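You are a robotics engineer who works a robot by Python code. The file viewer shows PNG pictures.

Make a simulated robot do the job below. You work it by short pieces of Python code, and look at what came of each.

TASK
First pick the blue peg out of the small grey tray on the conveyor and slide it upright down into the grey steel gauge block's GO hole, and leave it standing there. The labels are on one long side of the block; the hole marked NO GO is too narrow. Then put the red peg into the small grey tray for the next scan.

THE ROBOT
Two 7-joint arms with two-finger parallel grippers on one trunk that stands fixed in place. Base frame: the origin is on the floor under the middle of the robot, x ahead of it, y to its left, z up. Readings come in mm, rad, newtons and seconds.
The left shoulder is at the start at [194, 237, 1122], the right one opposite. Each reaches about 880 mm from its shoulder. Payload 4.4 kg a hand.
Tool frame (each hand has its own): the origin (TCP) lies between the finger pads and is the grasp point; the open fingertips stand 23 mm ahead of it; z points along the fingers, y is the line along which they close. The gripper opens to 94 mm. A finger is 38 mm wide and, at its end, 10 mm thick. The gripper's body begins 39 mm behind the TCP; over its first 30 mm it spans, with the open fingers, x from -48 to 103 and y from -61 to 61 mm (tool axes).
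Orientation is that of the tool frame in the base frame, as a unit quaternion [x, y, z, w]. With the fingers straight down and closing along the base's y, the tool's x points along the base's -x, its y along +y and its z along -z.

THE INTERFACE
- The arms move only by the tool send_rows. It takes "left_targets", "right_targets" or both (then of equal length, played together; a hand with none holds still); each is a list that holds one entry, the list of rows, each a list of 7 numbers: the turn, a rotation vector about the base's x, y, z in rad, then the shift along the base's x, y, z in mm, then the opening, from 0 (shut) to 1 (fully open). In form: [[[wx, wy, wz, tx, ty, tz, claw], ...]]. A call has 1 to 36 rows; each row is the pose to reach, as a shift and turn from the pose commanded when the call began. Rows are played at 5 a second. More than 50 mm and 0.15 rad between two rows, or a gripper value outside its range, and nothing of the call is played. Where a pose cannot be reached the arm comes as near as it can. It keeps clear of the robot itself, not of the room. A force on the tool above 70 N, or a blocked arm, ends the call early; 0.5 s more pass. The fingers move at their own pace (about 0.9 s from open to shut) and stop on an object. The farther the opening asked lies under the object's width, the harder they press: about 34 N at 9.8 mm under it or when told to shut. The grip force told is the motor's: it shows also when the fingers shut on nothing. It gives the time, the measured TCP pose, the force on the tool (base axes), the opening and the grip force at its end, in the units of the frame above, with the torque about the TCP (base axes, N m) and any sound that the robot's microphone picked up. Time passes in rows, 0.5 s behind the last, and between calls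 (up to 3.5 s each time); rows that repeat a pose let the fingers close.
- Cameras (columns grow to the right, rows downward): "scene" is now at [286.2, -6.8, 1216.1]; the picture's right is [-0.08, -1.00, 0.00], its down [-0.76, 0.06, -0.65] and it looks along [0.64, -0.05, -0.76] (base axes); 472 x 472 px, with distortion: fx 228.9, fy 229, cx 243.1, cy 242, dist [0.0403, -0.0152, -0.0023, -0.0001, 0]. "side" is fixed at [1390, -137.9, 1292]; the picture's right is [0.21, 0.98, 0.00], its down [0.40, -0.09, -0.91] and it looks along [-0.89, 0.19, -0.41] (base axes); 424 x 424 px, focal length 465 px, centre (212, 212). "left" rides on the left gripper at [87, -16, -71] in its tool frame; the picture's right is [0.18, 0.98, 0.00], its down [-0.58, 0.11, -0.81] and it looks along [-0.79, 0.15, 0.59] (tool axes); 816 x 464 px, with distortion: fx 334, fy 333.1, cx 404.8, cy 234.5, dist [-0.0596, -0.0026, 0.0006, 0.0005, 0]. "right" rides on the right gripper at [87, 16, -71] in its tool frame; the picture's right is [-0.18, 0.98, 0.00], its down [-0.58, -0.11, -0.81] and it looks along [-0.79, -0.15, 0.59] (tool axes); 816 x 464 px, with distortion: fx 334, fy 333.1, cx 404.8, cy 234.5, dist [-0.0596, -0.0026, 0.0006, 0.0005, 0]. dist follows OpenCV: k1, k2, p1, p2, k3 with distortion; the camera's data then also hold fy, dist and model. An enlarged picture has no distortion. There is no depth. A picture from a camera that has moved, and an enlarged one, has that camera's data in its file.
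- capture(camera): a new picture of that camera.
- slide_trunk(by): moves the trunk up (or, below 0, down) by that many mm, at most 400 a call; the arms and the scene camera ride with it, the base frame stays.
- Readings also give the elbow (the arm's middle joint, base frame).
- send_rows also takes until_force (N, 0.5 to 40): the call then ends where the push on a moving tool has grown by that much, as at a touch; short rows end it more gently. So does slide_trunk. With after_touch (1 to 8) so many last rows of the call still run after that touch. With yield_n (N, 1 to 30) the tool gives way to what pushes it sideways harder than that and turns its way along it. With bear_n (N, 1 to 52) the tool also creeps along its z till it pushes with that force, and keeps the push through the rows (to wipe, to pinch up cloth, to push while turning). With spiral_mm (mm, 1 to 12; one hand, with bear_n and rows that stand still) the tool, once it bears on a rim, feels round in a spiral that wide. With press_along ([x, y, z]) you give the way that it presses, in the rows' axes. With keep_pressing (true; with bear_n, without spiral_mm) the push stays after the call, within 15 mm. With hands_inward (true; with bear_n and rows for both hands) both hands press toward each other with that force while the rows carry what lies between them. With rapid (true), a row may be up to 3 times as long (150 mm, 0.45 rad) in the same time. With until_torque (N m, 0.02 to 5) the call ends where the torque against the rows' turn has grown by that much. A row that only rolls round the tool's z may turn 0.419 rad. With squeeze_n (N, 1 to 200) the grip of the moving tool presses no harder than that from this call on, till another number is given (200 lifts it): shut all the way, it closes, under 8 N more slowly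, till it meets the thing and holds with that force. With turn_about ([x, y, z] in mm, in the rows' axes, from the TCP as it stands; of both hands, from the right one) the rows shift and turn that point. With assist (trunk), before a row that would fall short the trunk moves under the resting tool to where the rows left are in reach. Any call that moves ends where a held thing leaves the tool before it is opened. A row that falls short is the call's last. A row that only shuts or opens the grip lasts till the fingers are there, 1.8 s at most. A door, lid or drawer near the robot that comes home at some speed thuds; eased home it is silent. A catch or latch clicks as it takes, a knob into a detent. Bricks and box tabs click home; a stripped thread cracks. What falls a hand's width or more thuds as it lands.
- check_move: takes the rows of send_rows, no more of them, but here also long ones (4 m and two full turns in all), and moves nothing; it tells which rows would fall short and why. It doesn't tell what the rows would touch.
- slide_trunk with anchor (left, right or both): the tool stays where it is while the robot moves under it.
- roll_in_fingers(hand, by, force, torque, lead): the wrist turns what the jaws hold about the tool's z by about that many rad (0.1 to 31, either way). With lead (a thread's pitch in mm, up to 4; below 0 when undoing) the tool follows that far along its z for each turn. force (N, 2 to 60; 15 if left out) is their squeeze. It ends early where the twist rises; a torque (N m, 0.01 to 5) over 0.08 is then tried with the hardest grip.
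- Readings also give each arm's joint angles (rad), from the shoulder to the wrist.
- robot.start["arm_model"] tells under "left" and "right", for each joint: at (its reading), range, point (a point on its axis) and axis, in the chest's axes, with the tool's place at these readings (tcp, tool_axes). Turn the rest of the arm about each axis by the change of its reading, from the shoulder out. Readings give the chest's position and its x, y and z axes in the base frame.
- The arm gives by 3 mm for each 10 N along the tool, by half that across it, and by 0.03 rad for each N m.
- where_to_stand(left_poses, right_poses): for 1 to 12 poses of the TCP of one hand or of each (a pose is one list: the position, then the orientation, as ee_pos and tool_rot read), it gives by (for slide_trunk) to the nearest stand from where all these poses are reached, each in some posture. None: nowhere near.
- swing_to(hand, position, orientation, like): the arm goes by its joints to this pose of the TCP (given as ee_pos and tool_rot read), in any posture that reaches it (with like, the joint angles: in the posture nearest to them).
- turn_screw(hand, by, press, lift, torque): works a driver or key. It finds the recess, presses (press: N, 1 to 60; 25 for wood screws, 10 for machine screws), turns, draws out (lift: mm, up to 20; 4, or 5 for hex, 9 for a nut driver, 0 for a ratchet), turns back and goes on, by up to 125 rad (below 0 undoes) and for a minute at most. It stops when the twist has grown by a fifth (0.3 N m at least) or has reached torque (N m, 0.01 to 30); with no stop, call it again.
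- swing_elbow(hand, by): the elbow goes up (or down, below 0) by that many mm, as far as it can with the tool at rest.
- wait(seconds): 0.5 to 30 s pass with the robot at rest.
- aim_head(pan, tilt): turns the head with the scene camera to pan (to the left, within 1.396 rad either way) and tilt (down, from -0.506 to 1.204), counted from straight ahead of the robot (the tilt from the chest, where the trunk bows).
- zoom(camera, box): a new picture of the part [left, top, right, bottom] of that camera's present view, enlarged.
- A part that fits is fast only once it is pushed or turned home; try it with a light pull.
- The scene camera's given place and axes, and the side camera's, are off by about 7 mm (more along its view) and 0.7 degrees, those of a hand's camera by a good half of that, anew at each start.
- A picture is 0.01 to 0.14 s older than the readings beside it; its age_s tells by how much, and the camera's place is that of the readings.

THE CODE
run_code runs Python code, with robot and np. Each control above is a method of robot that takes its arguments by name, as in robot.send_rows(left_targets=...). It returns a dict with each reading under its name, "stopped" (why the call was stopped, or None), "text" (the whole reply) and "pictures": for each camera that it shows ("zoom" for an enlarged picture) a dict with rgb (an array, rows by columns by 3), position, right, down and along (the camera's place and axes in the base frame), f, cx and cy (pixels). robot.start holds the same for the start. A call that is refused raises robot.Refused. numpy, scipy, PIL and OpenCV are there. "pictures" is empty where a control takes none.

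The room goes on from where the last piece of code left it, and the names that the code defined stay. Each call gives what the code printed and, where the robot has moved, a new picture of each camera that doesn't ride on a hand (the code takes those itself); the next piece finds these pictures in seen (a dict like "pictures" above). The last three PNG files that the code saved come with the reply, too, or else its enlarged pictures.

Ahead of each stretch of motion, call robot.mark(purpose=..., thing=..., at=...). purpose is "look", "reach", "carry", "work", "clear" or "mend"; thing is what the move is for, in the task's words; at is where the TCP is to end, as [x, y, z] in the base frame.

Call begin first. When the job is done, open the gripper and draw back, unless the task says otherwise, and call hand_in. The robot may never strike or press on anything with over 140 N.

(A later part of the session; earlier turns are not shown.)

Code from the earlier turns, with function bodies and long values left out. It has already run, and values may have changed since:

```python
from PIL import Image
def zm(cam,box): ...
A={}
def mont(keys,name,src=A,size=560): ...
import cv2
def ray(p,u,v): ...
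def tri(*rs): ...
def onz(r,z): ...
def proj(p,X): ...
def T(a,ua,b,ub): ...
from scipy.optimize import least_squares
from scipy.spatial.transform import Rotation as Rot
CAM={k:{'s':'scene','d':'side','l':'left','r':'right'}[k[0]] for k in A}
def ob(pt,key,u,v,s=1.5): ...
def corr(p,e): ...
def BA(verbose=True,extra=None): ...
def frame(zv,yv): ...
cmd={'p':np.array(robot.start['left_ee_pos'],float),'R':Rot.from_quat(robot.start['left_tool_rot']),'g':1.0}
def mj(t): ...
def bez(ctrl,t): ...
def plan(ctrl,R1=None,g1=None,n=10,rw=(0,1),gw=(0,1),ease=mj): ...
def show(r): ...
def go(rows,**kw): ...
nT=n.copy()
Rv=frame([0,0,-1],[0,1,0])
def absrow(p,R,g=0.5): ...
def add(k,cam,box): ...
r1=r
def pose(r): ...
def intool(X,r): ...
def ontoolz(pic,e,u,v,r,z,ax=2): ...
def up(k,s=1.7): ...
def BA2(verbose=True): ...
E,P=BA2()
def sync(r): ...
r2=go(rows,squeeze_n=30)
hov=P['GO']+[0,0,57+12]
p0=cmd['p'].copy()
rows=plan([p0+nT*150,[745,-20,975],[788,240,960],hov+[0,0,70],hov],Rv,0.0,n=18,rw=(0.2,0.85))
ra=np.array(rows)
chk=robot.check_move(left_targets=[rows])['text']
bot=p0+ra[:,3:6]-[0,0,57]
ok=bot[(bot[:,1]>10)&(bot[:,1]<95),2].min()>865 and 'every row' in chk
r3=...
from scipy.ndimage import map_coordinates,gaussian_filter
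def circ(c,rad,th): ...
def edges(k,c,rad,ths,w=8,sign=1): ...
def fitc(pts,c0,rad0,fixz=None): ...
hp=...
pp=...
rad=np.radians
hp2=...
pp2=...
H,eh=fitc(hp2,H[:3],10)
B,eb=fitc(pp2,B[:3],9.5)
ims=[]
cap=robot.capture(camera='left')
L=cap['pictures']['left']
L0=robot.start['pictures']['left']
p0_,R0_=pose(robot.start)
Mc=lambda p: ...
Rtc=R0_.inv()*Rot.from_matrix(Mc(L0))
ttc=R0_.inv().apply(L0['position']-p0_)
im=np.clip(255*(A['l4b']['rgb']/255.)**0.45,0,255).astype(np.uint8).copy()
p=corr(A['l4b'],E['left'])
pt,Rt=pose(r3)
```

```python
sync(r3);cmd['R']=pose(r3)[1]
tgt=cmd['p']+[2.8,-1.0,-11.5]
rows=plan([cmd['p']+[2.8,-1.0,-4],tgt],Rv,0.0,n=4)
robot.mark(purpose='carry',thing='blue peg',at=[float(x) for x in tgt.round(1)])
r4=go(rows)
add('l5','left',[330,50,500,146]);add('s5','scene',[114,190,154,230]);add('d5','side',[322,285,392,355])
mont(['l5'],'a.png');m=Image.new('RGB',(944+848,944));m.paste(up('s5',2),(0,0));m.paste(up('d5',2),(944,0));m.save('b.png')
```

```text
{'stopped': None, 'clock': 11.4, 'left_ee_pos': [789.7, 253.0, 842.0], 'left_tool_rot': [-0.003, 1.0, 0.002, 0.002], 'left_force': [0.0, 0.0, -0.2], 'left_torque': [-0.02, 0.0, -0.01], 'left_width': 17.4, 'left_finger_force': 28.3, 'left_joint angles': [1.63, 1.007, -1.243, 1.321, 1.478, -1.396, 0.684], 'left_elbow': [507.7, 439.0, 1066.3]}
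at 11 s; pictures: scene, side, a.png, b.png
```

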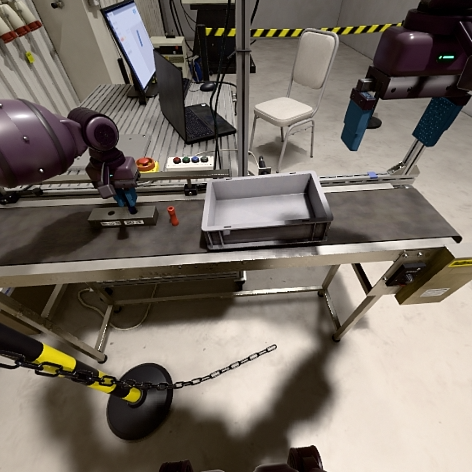

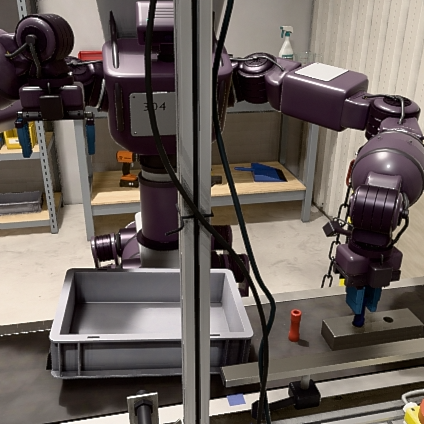

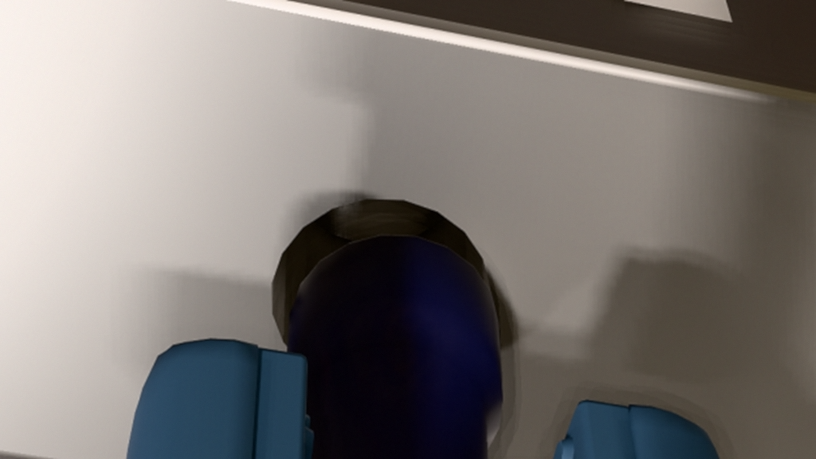

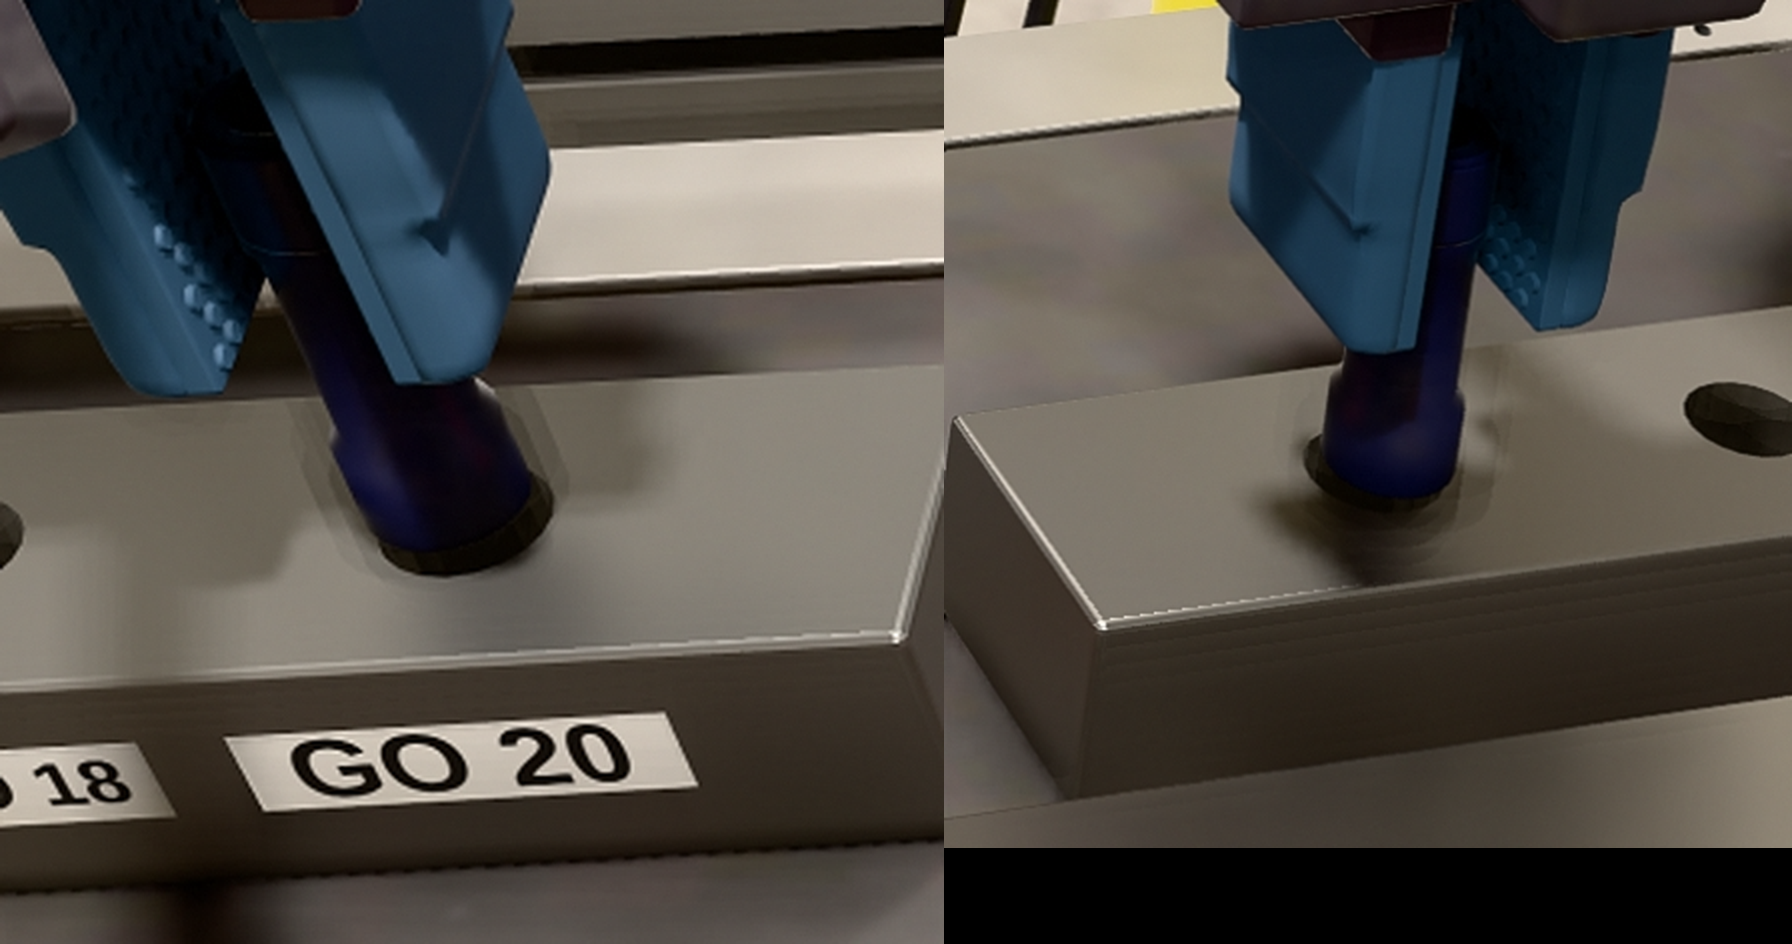

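```python
def R2(k,u,v,dx=0): return ray(corr(A[k],E[CAM[k]]),(u-dx)/2,v/2)
hp5={'l5':[(272,295),(281,258),(303,226),(336,206),(372,199),(410,202),(445,215),(470,240),(485,268),(276,328)],
 's5':edges('s5',H[:3],H[3],rad(np.arange(150,300,8)),5),'d5':edges('d5',H[:3],H[3],rad(np.arange(-130,20,8)),4)}
pp5={'l5':[(u+0,v-47) for u,v in pp['l4']],
 's5':np.array([(375,527),(392,545),(425,553),(465,547),(505,525),(529,495)])/2,
 'd5':(np.array([(1322,455),(1332,475),(1360,492),(1400,499),(1435,493),(1452,480)])-[944,0])/2}
print(proj(A['l5'],[0,0,0])*0,A['l5']['cy']-A['l4']['cy'])
for pair in [('l5','s5','d5'),('l5','s5'),('l5','d5'),('s5','d5')]:
    h=fitc({k:hp5[k] for k in pair},H[:3],10)[0];b=fitc({k:pp5[k] for k in pair},B[:3],9.5)[0];print(pair,h,b,(h-b).round(2))
# foot displacement from same silhouette points
print(tri(R2('s4',400,478),R2('d4',1385,432,944)),tri(R2('s5',450,491),R2('d5',1389,458,944)))
h=fitc({'l5':hp5['l5']},H[:3],10,fixz=783.7)[0];b=fitc({'l5':pp5['l5']},B[:3],9,fixz=786.2)[0];print(h,b)
h=fitc({'l4':hp['l4']},H[:3],10,fixz=783.7)[0];b=fitc({'l4':pp['l4']},B[:3],9,fixz=797.8)[0];print(h,b)
ims=[np.clip(255*(A[k]['rgb']/255.)**0.5,0,255).astype(np.uint8).copy() for k in ['s5','d5']]
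m=Image.new('RGB',(1600,800));m.paste(Image.fromarray(ims[0]).crop((140,160,300,320)).resize((800,800),Image.BICUBIC),(0,0));m.paste(Image.fromarray(ims[1]).crop((160,160,280,280)).resize((800,800),Image.BICUBIC),(800,0));m.save('a.png')
```

```text
[0. 0.] -45.39999999999998
('l5', 's5', 'd5') [788.39 251.7  783.42   9.64] [790.01 252.69 785.89   8.81] [-1.62 -0.99 -2.47  0.83]
('l5', 's5') [789.57 252.18 782.28   9.49] [791.67 253.23 784.5    9.03] [-2.1  -1.05 -2.22  0.46]
('l5', 'd5') [789.48 251.11 784.46   9.83] [790.53 252.46 786.83   9.12] [-1.05 -1.35 -2.37  0.71]
('s5', 'd5') [788.34 251.89 783.49   9.84] [786.69 261.28 742.24  49.82] [  1.65  -9.39  41.25 -39.98]
(array([786. , 252.7, 799.2]), [0.1, 0.1]) (array([789.9, 253. , 786.7]), [0.1, 0.1])
[790.03 251.27 783.44   9.92] [791.04 252.71 797.75   9.21]
[789.17 250.79 783.72   9.82] [786.66 251.93 797.2    9.25]
at 11 s; pictures: a.png
```

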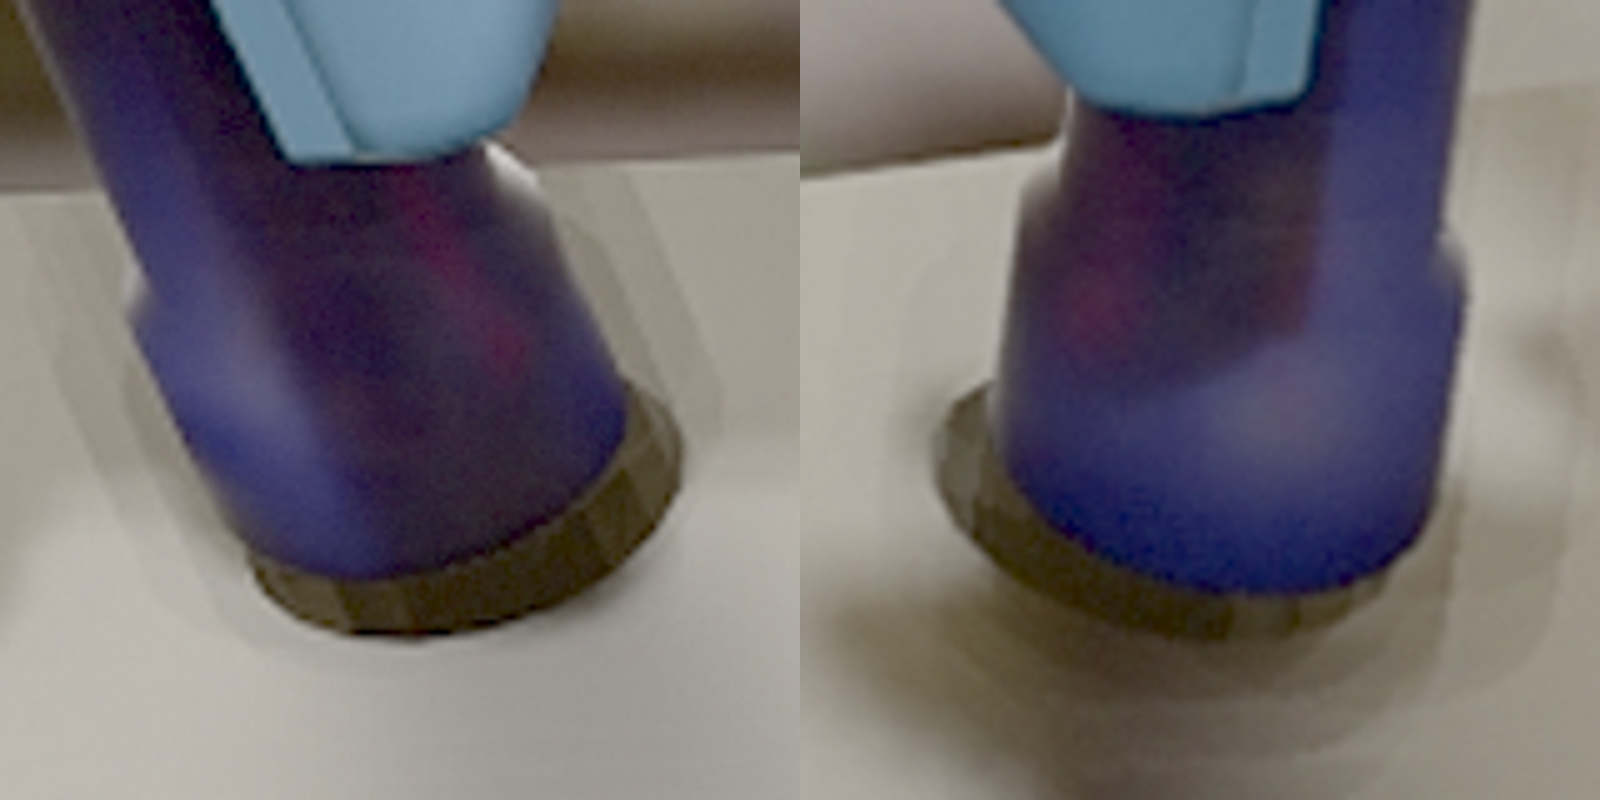

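```python
sync(r4)
rows=[[0,0,0,-1.1,-1.2,z,0.0] for z in [-0.3,-1.2,-3,-6,-10.5,-15,-19.5,-23,-25.5,-27.5,-29.5]]
robot.mark(purpose='work',thing='blue peg into the GO hole',at=[788.5,251.8,816.0])
r5=go(rows,until_force=6)
add('l6','left',[320,50,520,250]);add('s6','scene',[114,190,154,230]);add('d6','side',[322,285,392,355])
mont(['l6'],'a.png');m=Image.new('RGB',(944+848,944));m.paste(up('s6',2),(0,0));m.paste(up('d6',2),(944,0));m.save('b.png')
```

```text
{'stopped': None, 'clock': 13.9, 'left_ee_pos': [789.5, 250.0, 814.4], 'left_tool_rot': [-0.003, 1.0, 0.003, 0.003], 'left_force': [1.2, 1.7, 3.8], 'left_torque': [0.04, 0.02, 0.02], 'left_width': 17.4, 'left_finger_force': 28.3, 'left_joint angles': [1.597, 0.979, -1.248, 1.293, 1.452, -1.361, 0.681], 'left_elbow': [502.0, 432.6, 1052.0]}
at 14 s; pictures: scene, side, a.png, b.png
```

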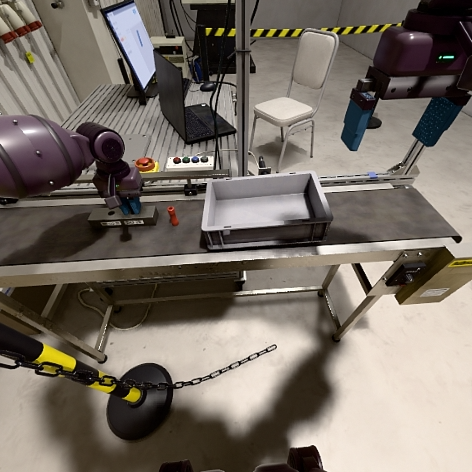

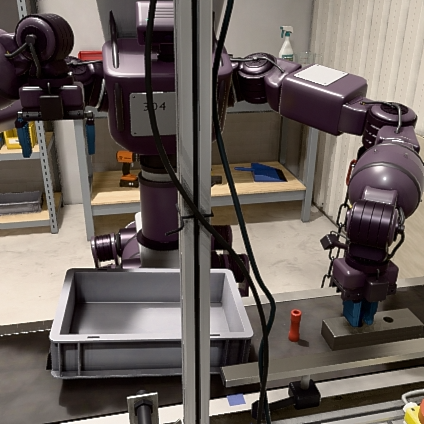

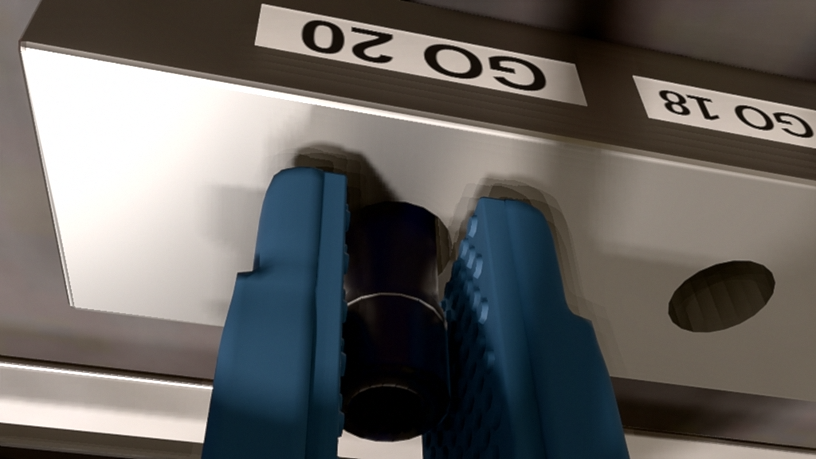

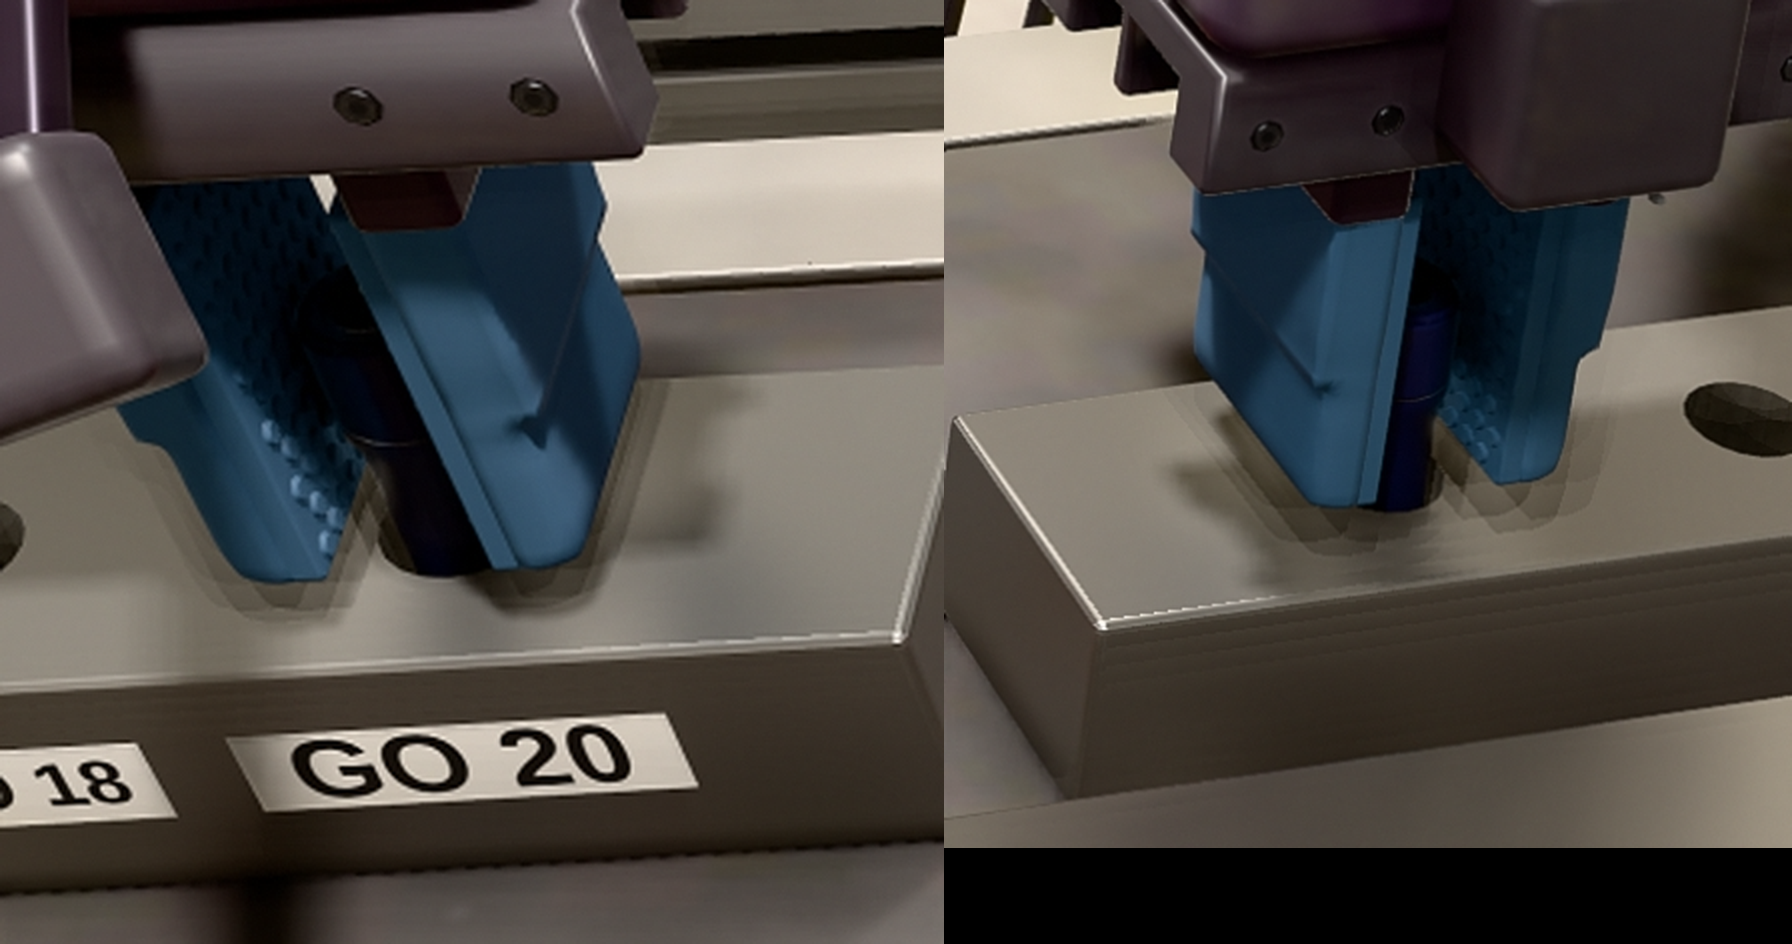

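```python
sync(r5)
rows=[[0,0,0,0,0.3,0.5,0.36],[0,0,0,0,0.5,1.5,0.42],[0,0,0,0,0.5,3,0.46],[0,0,0,0,0.5,12,0.48],[0,0,0,0,0.5,28,0.48],[0,0,0,-1,-1,43,0.48],[0,0,0,-2,-5,52,0.48]]
robot.mark(purpose='clear',thing='blue peg',at=[787.5,245.0,866.0])
r6=go(rows)
L=robot.capture(camera='left')['pictures']['left'];Image.fromarray(L['rgb']).save('c.png')
add('l7','left',[40,0,240,113]);add('s7','scene',[112,180,192,235]);add('d7','side',[280,280,390,360])
mont(['l7'],'a.png');m=Image.new('RGB',(944+848,944));m.paste(up('s7',2),(0,0));m.paste(up('d7',2),(944,0));m.save('b.png')
print(proj(corr(A['l7'],E['left']),P['RT']),2*proj(corr(A['s7'],E['scene']),P['RT']),2*proj(corr(A['d7'],E['side']),P['RT'])+[944,0])
```

```text
{'stopped': None, 'clock': 16.7, 'left_ee_pos': [786.0, 248.0, 865.4], 'left_tool_rot': [-0.002, 1.0, 0.002, -0.002], 'left_force': [0.0, -0.7, 0.5], 'left_torque': [0.02, 0.0, 0.02], 'left_width': 45.4, 'left_finger_force': 0.1, 'left_joint angles': [1.644, 1.021, -1.21, 1.354, 1.484, -1.449, 0.705], 'left_elbow': [505.4, 442.5, 1072.5]}
[397.63274587 176.16259681] [688.14372928 481.02879829] [1069.6300752   363.83577082]
at 17 s; pictures: scene, side, c.png, a.png, b.png
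```

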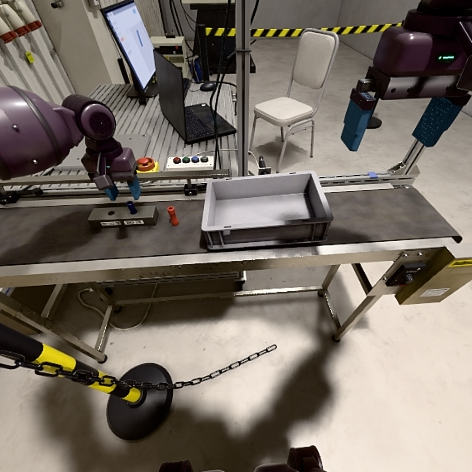

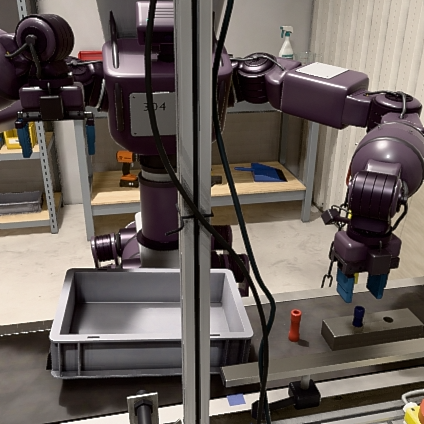

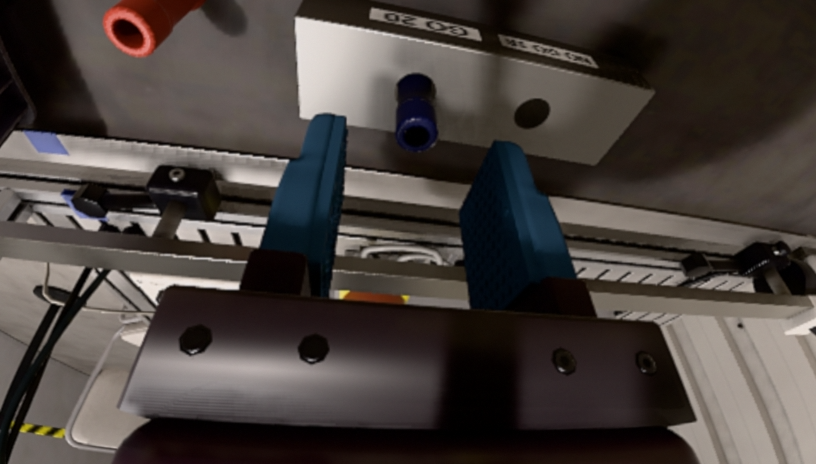

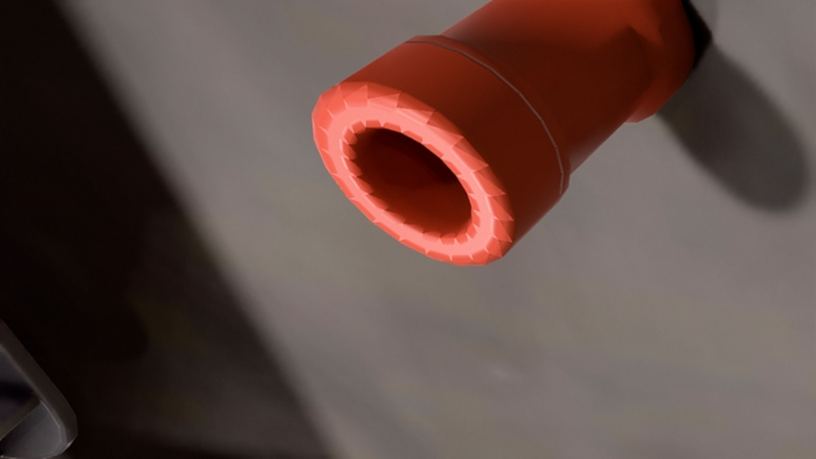

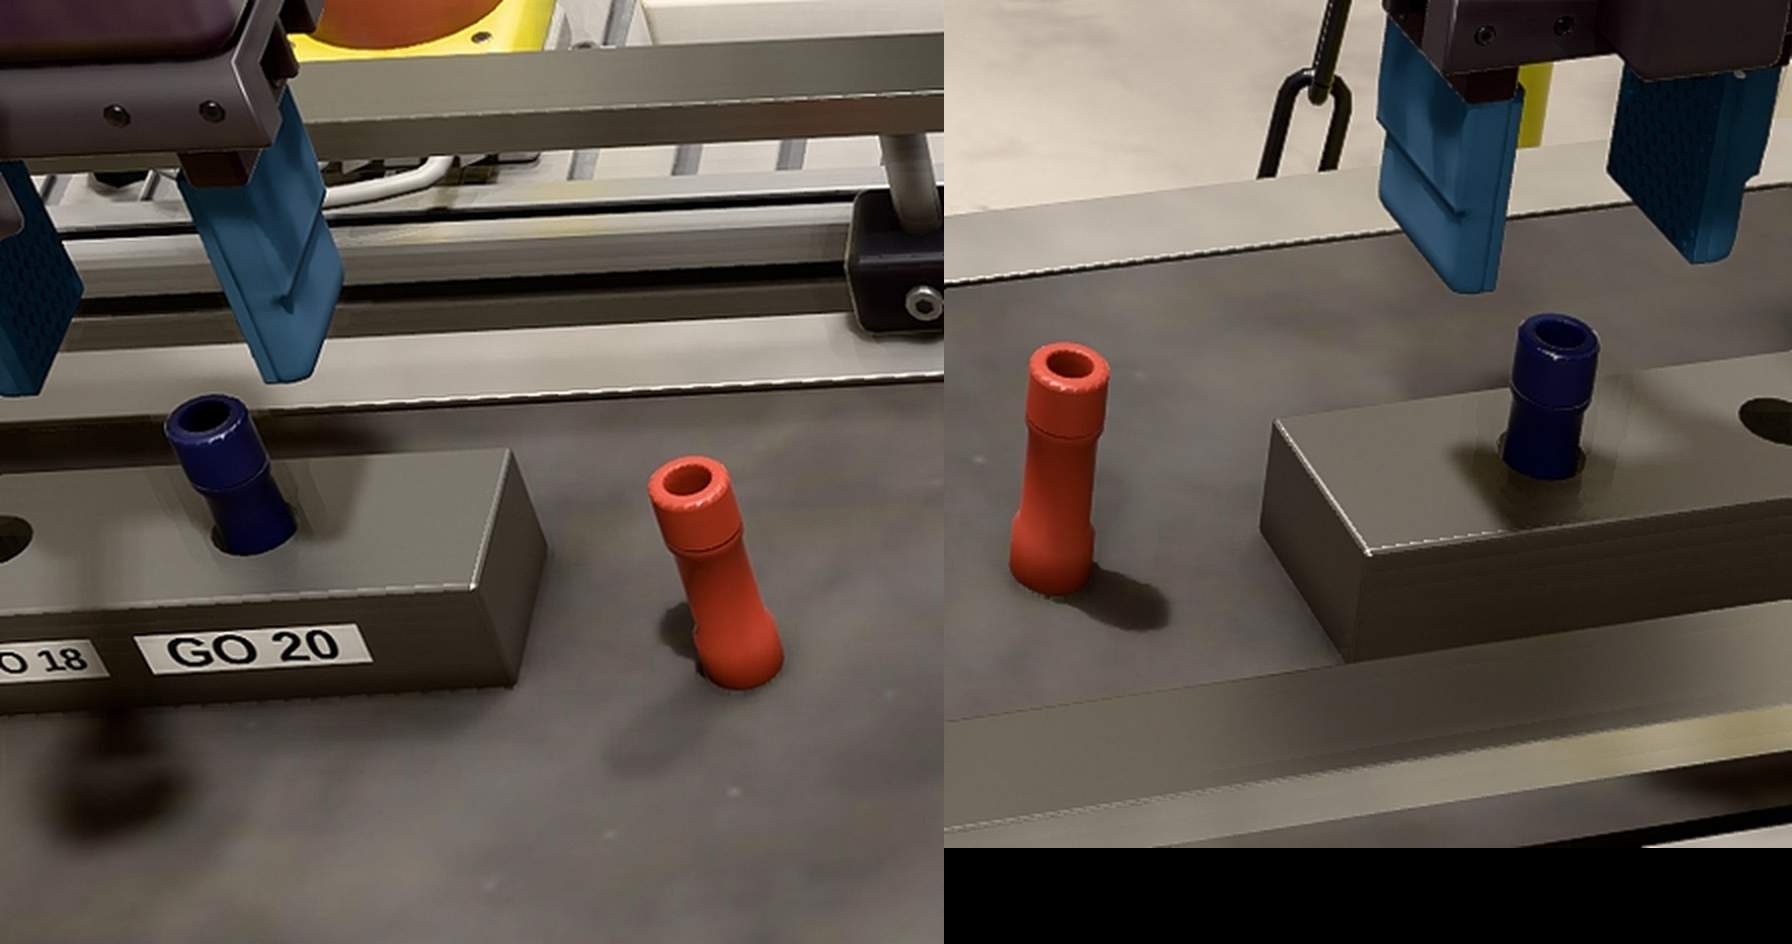

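```python
cmd['p']=np.array([787.0,245.8,865.2])
tgt=P['RT']+[0,0.3,-1.0]
p0=cmd['p'].copy()
rows=plan([[772,160,872],tgt+[0,0,75],tgt+[0,0,50],tgt],None,0.45,n=10)
path=p0+np.array(rows)[:,3:6];print(path.round(1))
rows+=[rows[-1][:6]+[0.0]]
low=path[path[:,2]<842]
assert np.abs(low[:,1]-tgt[1]).max()<6
robot.mark(purpose='reach',thing='red peg',at=[float(x) for x in tgt.round(1)])
r7=go(rows,squeeze_n=30)
add('l8','left',[280,60,580,300]);add('s8','scene',[140,180,200,240]);add('d8','side',[255,275,335,355])
mont(['l8'],'a.png');mont(['s8','d8'],'b.png')
```

```text
[[786.2 241.5 865.6]
 [784.2 229.8 866.6]
 [781.1 212.5 868.3]
 [777.2 191.6 870.3]
 [772.7 168.8 871.3]
 [768.6 149.2 861.7]
 [767.5 144.7 841. ]
 [767.4 144.2 823.4]
 [767.4 144.2 811.4]
 [767.4 144.2 807. ]]
{'stopped': None, 'clock': 20.7, 'left_ee_pos': [767.0, 144.4, 808.2], 'left_tool_rot': [-0.002, 1.0, 0.002, -0.002], 'left_force': [0.2, 0.8, 0.4], 'left_torque': [-0.04, 0.02, 0.0], 'left_width': 0.0, 'left_finger_force': 26.2, 'left_joint angles': [1.632, 0.827, -1.267, 1.342, 1.4, -1.393, 0.883], 'left_elbow': [530.0, 384.3, 1034.4]}
at 21 s; hardest press of base, trunk or arm so far: 31 N; pictures: scene, side, a.png, b.png
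```

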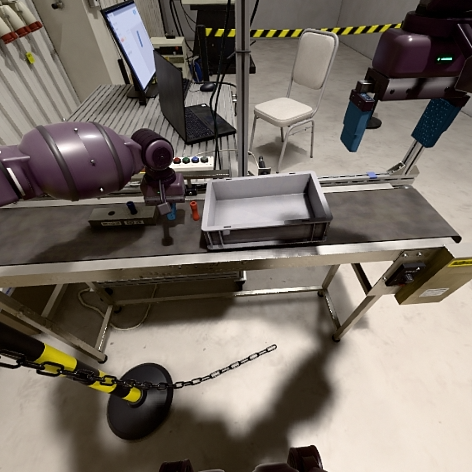

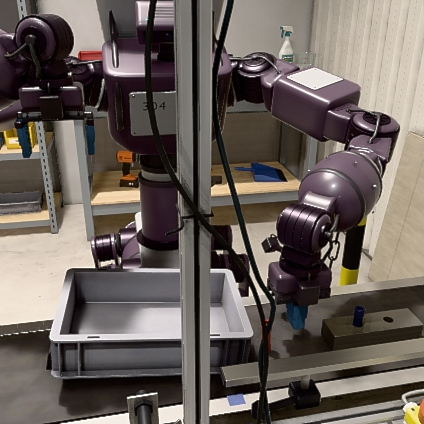

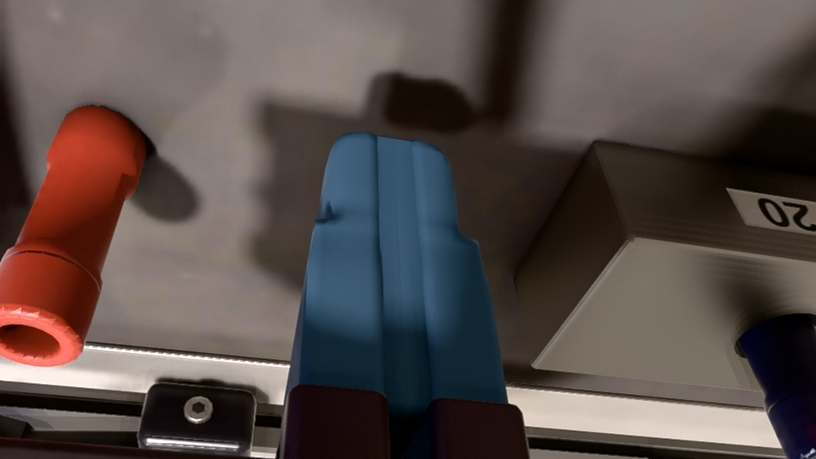

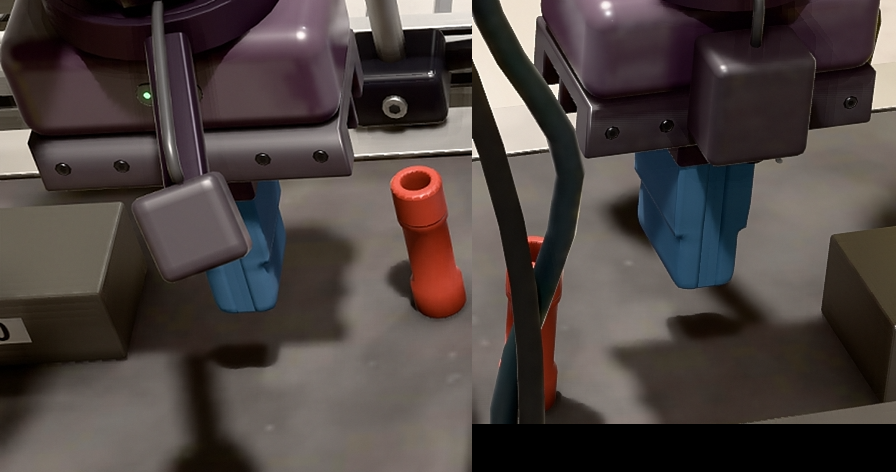

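```python
print(r7['text'])
L=robot.capture(camera='left')['pictures']['left'];Image.fromarray(L['rgb']).save('c.png')
add('l9','left',[190,90,400,290]);add('s9','scene',[175,188,215,228]);add('d9','side',[235,300,305,370])
add('s9w','scene',[80,150,345,270]);add('r9','right',[620,20,816,130])
mont(['l9','r9'],'a.png');m=Image.new('RGB',(944+848,944));m.paste(up('s9',2),(0,0));m.paste(up('d9',2),(944,0));m.save('b.png')
s0=robot.start['pictures']['scene']['rgb'].astype(int);s1=robot.capture(camera='scene')['pictures']['scene']['rgb'].astype(int)
d0=robot.start['pictures']['side']['rgb'].astype(int);d1=robot.capture(camera='side')['pictures']['side']['rgb'].astype(int)
dd=Image.fromarray(np.clip(np.abs(d1-d0)*3,0,255).astype(np.uint8)).crop((0,240,424,424)).resize((848,368))
m=Image.new('RGB',(1664,464));m.paste(Image.fromarray(L['rgb']),(0,0));m.paste(dd,(816,0));m.save('c.png')
```

```text
clock: 20.7
left_ee_pos: [767.0, 144.4, 808.2]
left_tool_rot: [-0.002, 1.0, 0.002, -0.002]
left_force: [0.2, 0.8, 0.4]
left_torque: [-0.04, 0.02, 0.0]
left_width: 0.0
left_finger_force: 26.2
left_joint angles: [1.632, 0.827, -1.267, 1.342, 1.4, -1.393, 0.883]
left_elbow: [530.0, 384.3, 1034.4]
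right_ee_pos: [582.6, -235.5, 1082.0]
right_tool_rot: [0.0, 1.0, 0.0, 0.0]
right_force: [0.7, -0.3, 0.0]
right_torque: [0.0, -0.01, 0.0]
right_width: 94.0
right_finger_force: 0.1
right_joint angles: [1.48, 1.227, -0.506, 2.101, 1.721, -2.009, 1.211]
right_elbow: [443.8, -514.6, 1094.2]
left joints allow a turn about the tool's z of: [3.84, -2.094]
the left forearm leant on something, up to 31 N
trunk travel left (down, up): [-125.0, 263.0]
chest position: [143.8, 0.2, 1117.9]
chest axes: [[0.897, 0.0002, -0.442], [0.0, 1.0, 0.0005], [0.442, -0.0005, 0.897]]
head pan, tilt: [-0.082, 0.867]
hardest press of base, trunk or arm so far: 31 N
at 21 s; hardest press of base, trunk or arm so far: 31 N; pictures: a.png, b.png, c.png
```

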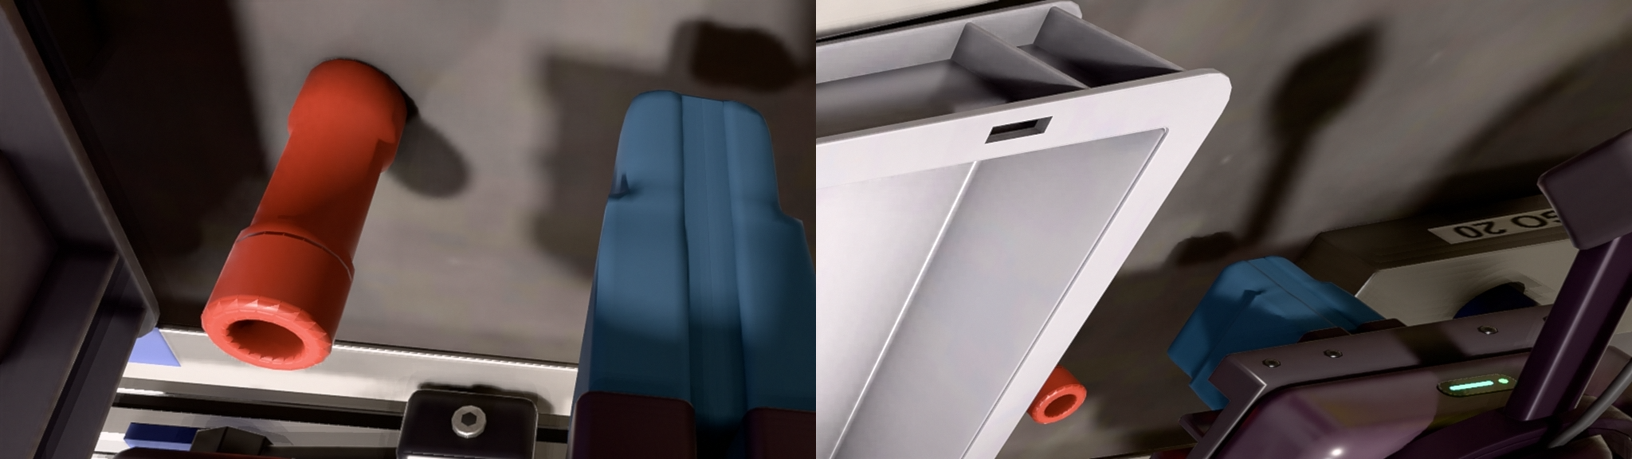

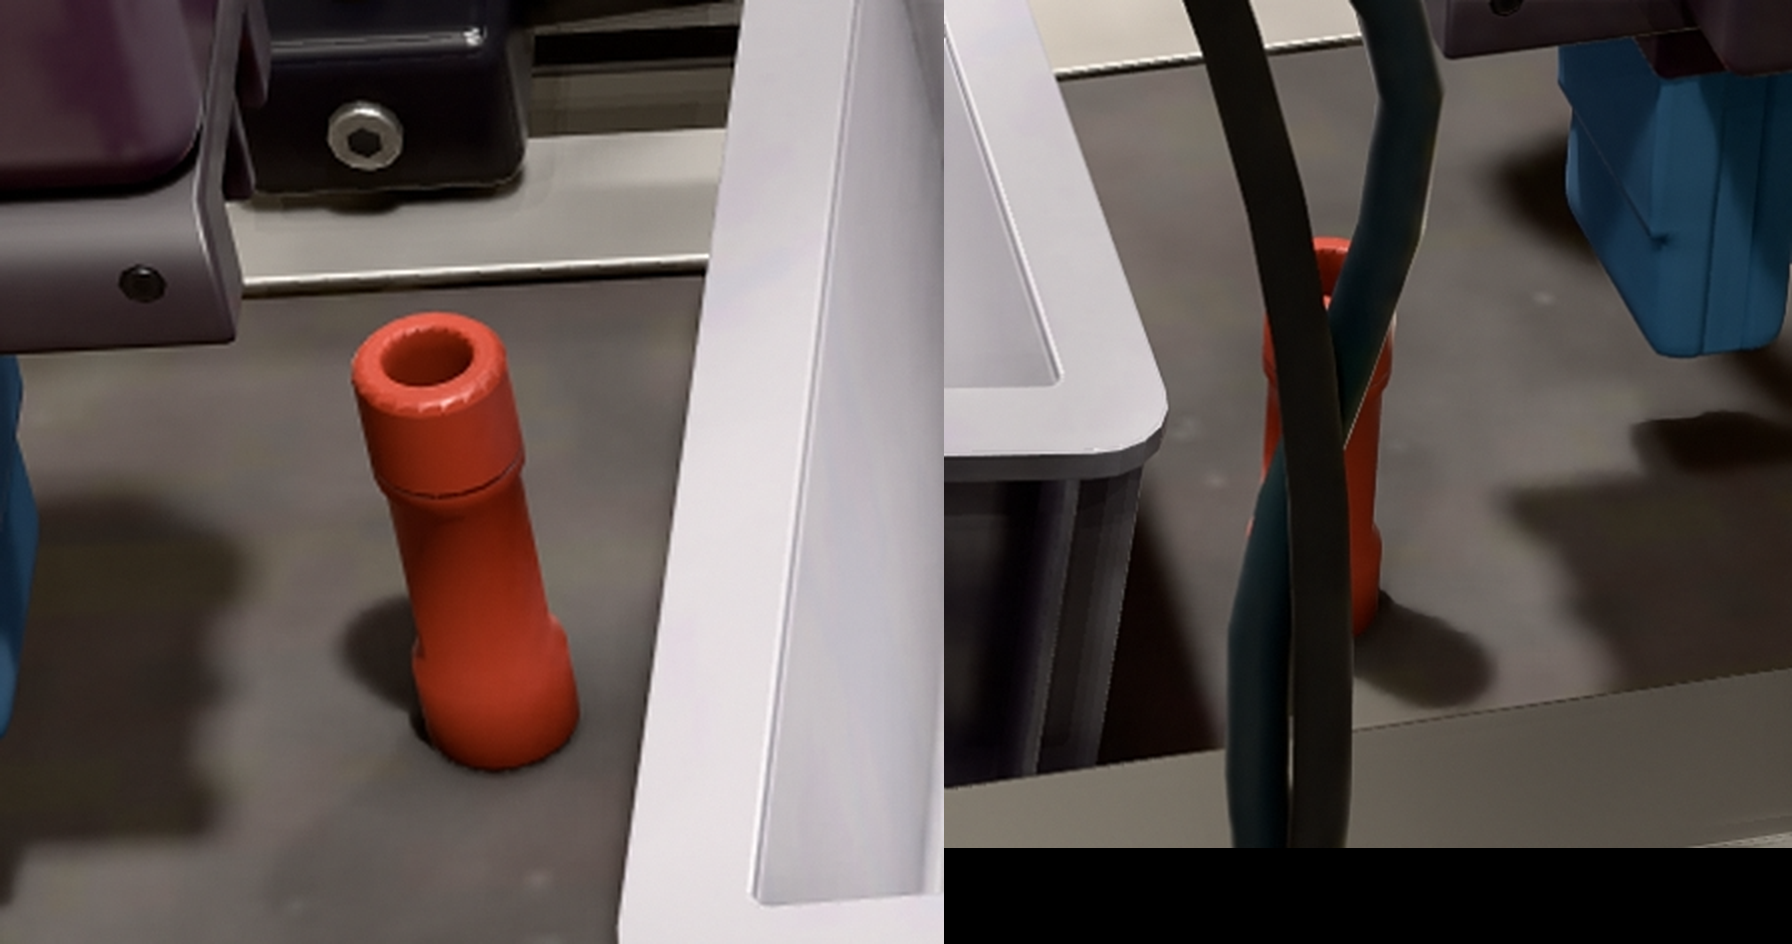

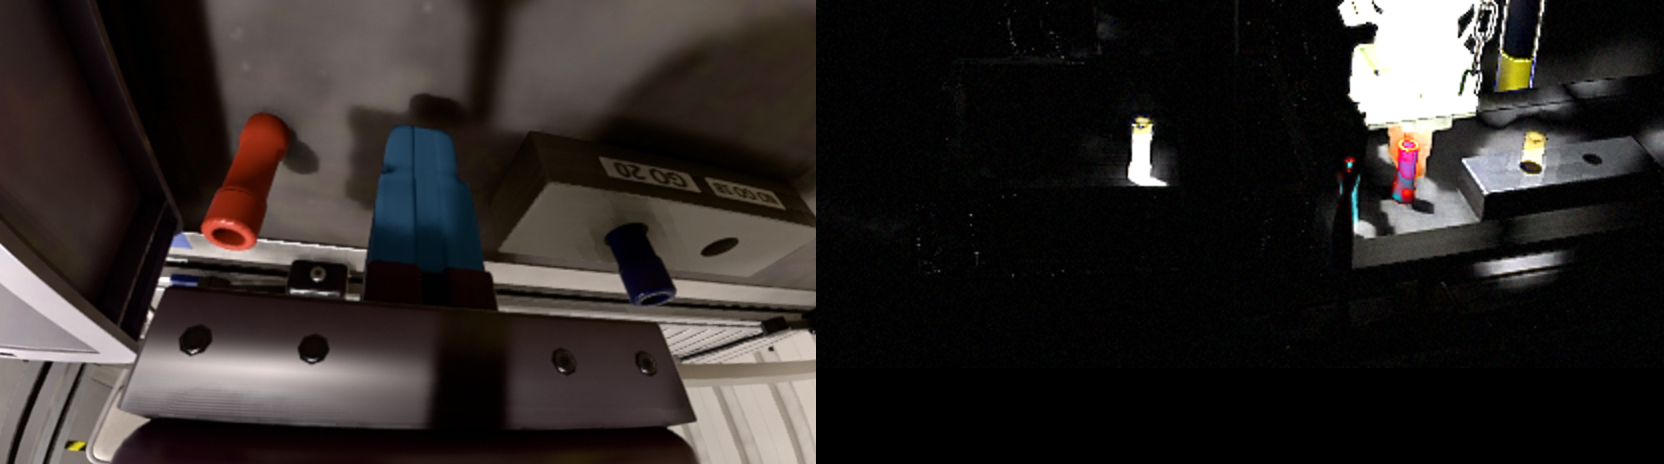

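```python
S0=robot.start['pictures']['scene'];D0=robot.start['pictures']['side']
print('post base',onz(ray(corr(S0,E['scene']),137,396),60))
ra=[ray(corr(S0,E['scene']),*q) for q in [(110,385),(60,362),(5,338)]]
rb=[ray(corr(D0,E['side']),*q) for q in [(349,280),(367,160)]]
n1=np.cross(ra[0][1],ra[2][1])
for o,d in rb+[ray(corr(D0,E['side']),368,145)]:
    t=((ra[0][0]-o)@n1)/(d@n1);print('post axis',(o+t*d).round())
RT2=tri(ray(corr(A['l9'],E['left']),268,337),R2('s9',427,357),ray(corr(A['r9'],E['right']),1058-816,405));print('red top',RT2)
print(tri(R2('s9',427,357),R2('d9',1335,272,944)))
add('d9w','side',[250,100,424,290]);add('s9l','scene',[0,90,220,440])
m=Image.new('RGB',(944+848,944));m.paste(up('s9l',2),(0,0));m.paste(up('d9w',2),(944,0));m.save('a.png')
Image.fromarray(D0['rgb']).crop((250,100,424,290)).resize((696,760),Image.LANCZOS).save('b.png')
for r in [r1,r2,r3,r4,r5,r6,r7]: print(r['left_elbow'],r['chest position'],r['right_ee_pos'],[l for l in r['text'].split('\n') if 'lean' in l])
```

```text
post base [463.9 419.5  60. ]
post axis [466. 416. 656.]
post axis [469. 414. 976.]
post axis [ 468.  412. 1011.]
red top (array([784.1,  85.4, 808.8]), [0.3, 0.2, 0.4])
(array([785.2,  85.5, 807.9]), [0.0, 0.0])
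[566.5, 249.4, 1077.7] [145.7, -0.5, 1117.6] [584.1, -235.9, 1081.8] []
[562.5, 232.1, 1040.5] [145.8, -0.4, 1117.4] [584.0, -235.7, 1081.8] []
[502.0, 444.4, 1074.8] [145.9, -0.4, 1117.2] [583.9, -235.8, 1082.0] []
[507.7, 439.0, 1066.3] [146.0, -0.4, 1117.2] [584.0, -235.7, 1081.9] []
[502.0, 432.6, 1052.0] [145.9, 0.5, 1117.8] [583.6, -235.7, 1082.2] []
[505.4, 442.5, 1072.5] [145.5, -0.7, 1116.4] [584.1, -235.7, 1081.7] []
[530.0, 384.3, 1034.4] [143.8, 0.2, 1117.9] [582.6, -235.5, 1082.0] ['the left forearm leant on something, up to 31 N']
at 21 s; hardest press of base, trunk or arm so far: 31 N; pictures: a.png, b.png
```

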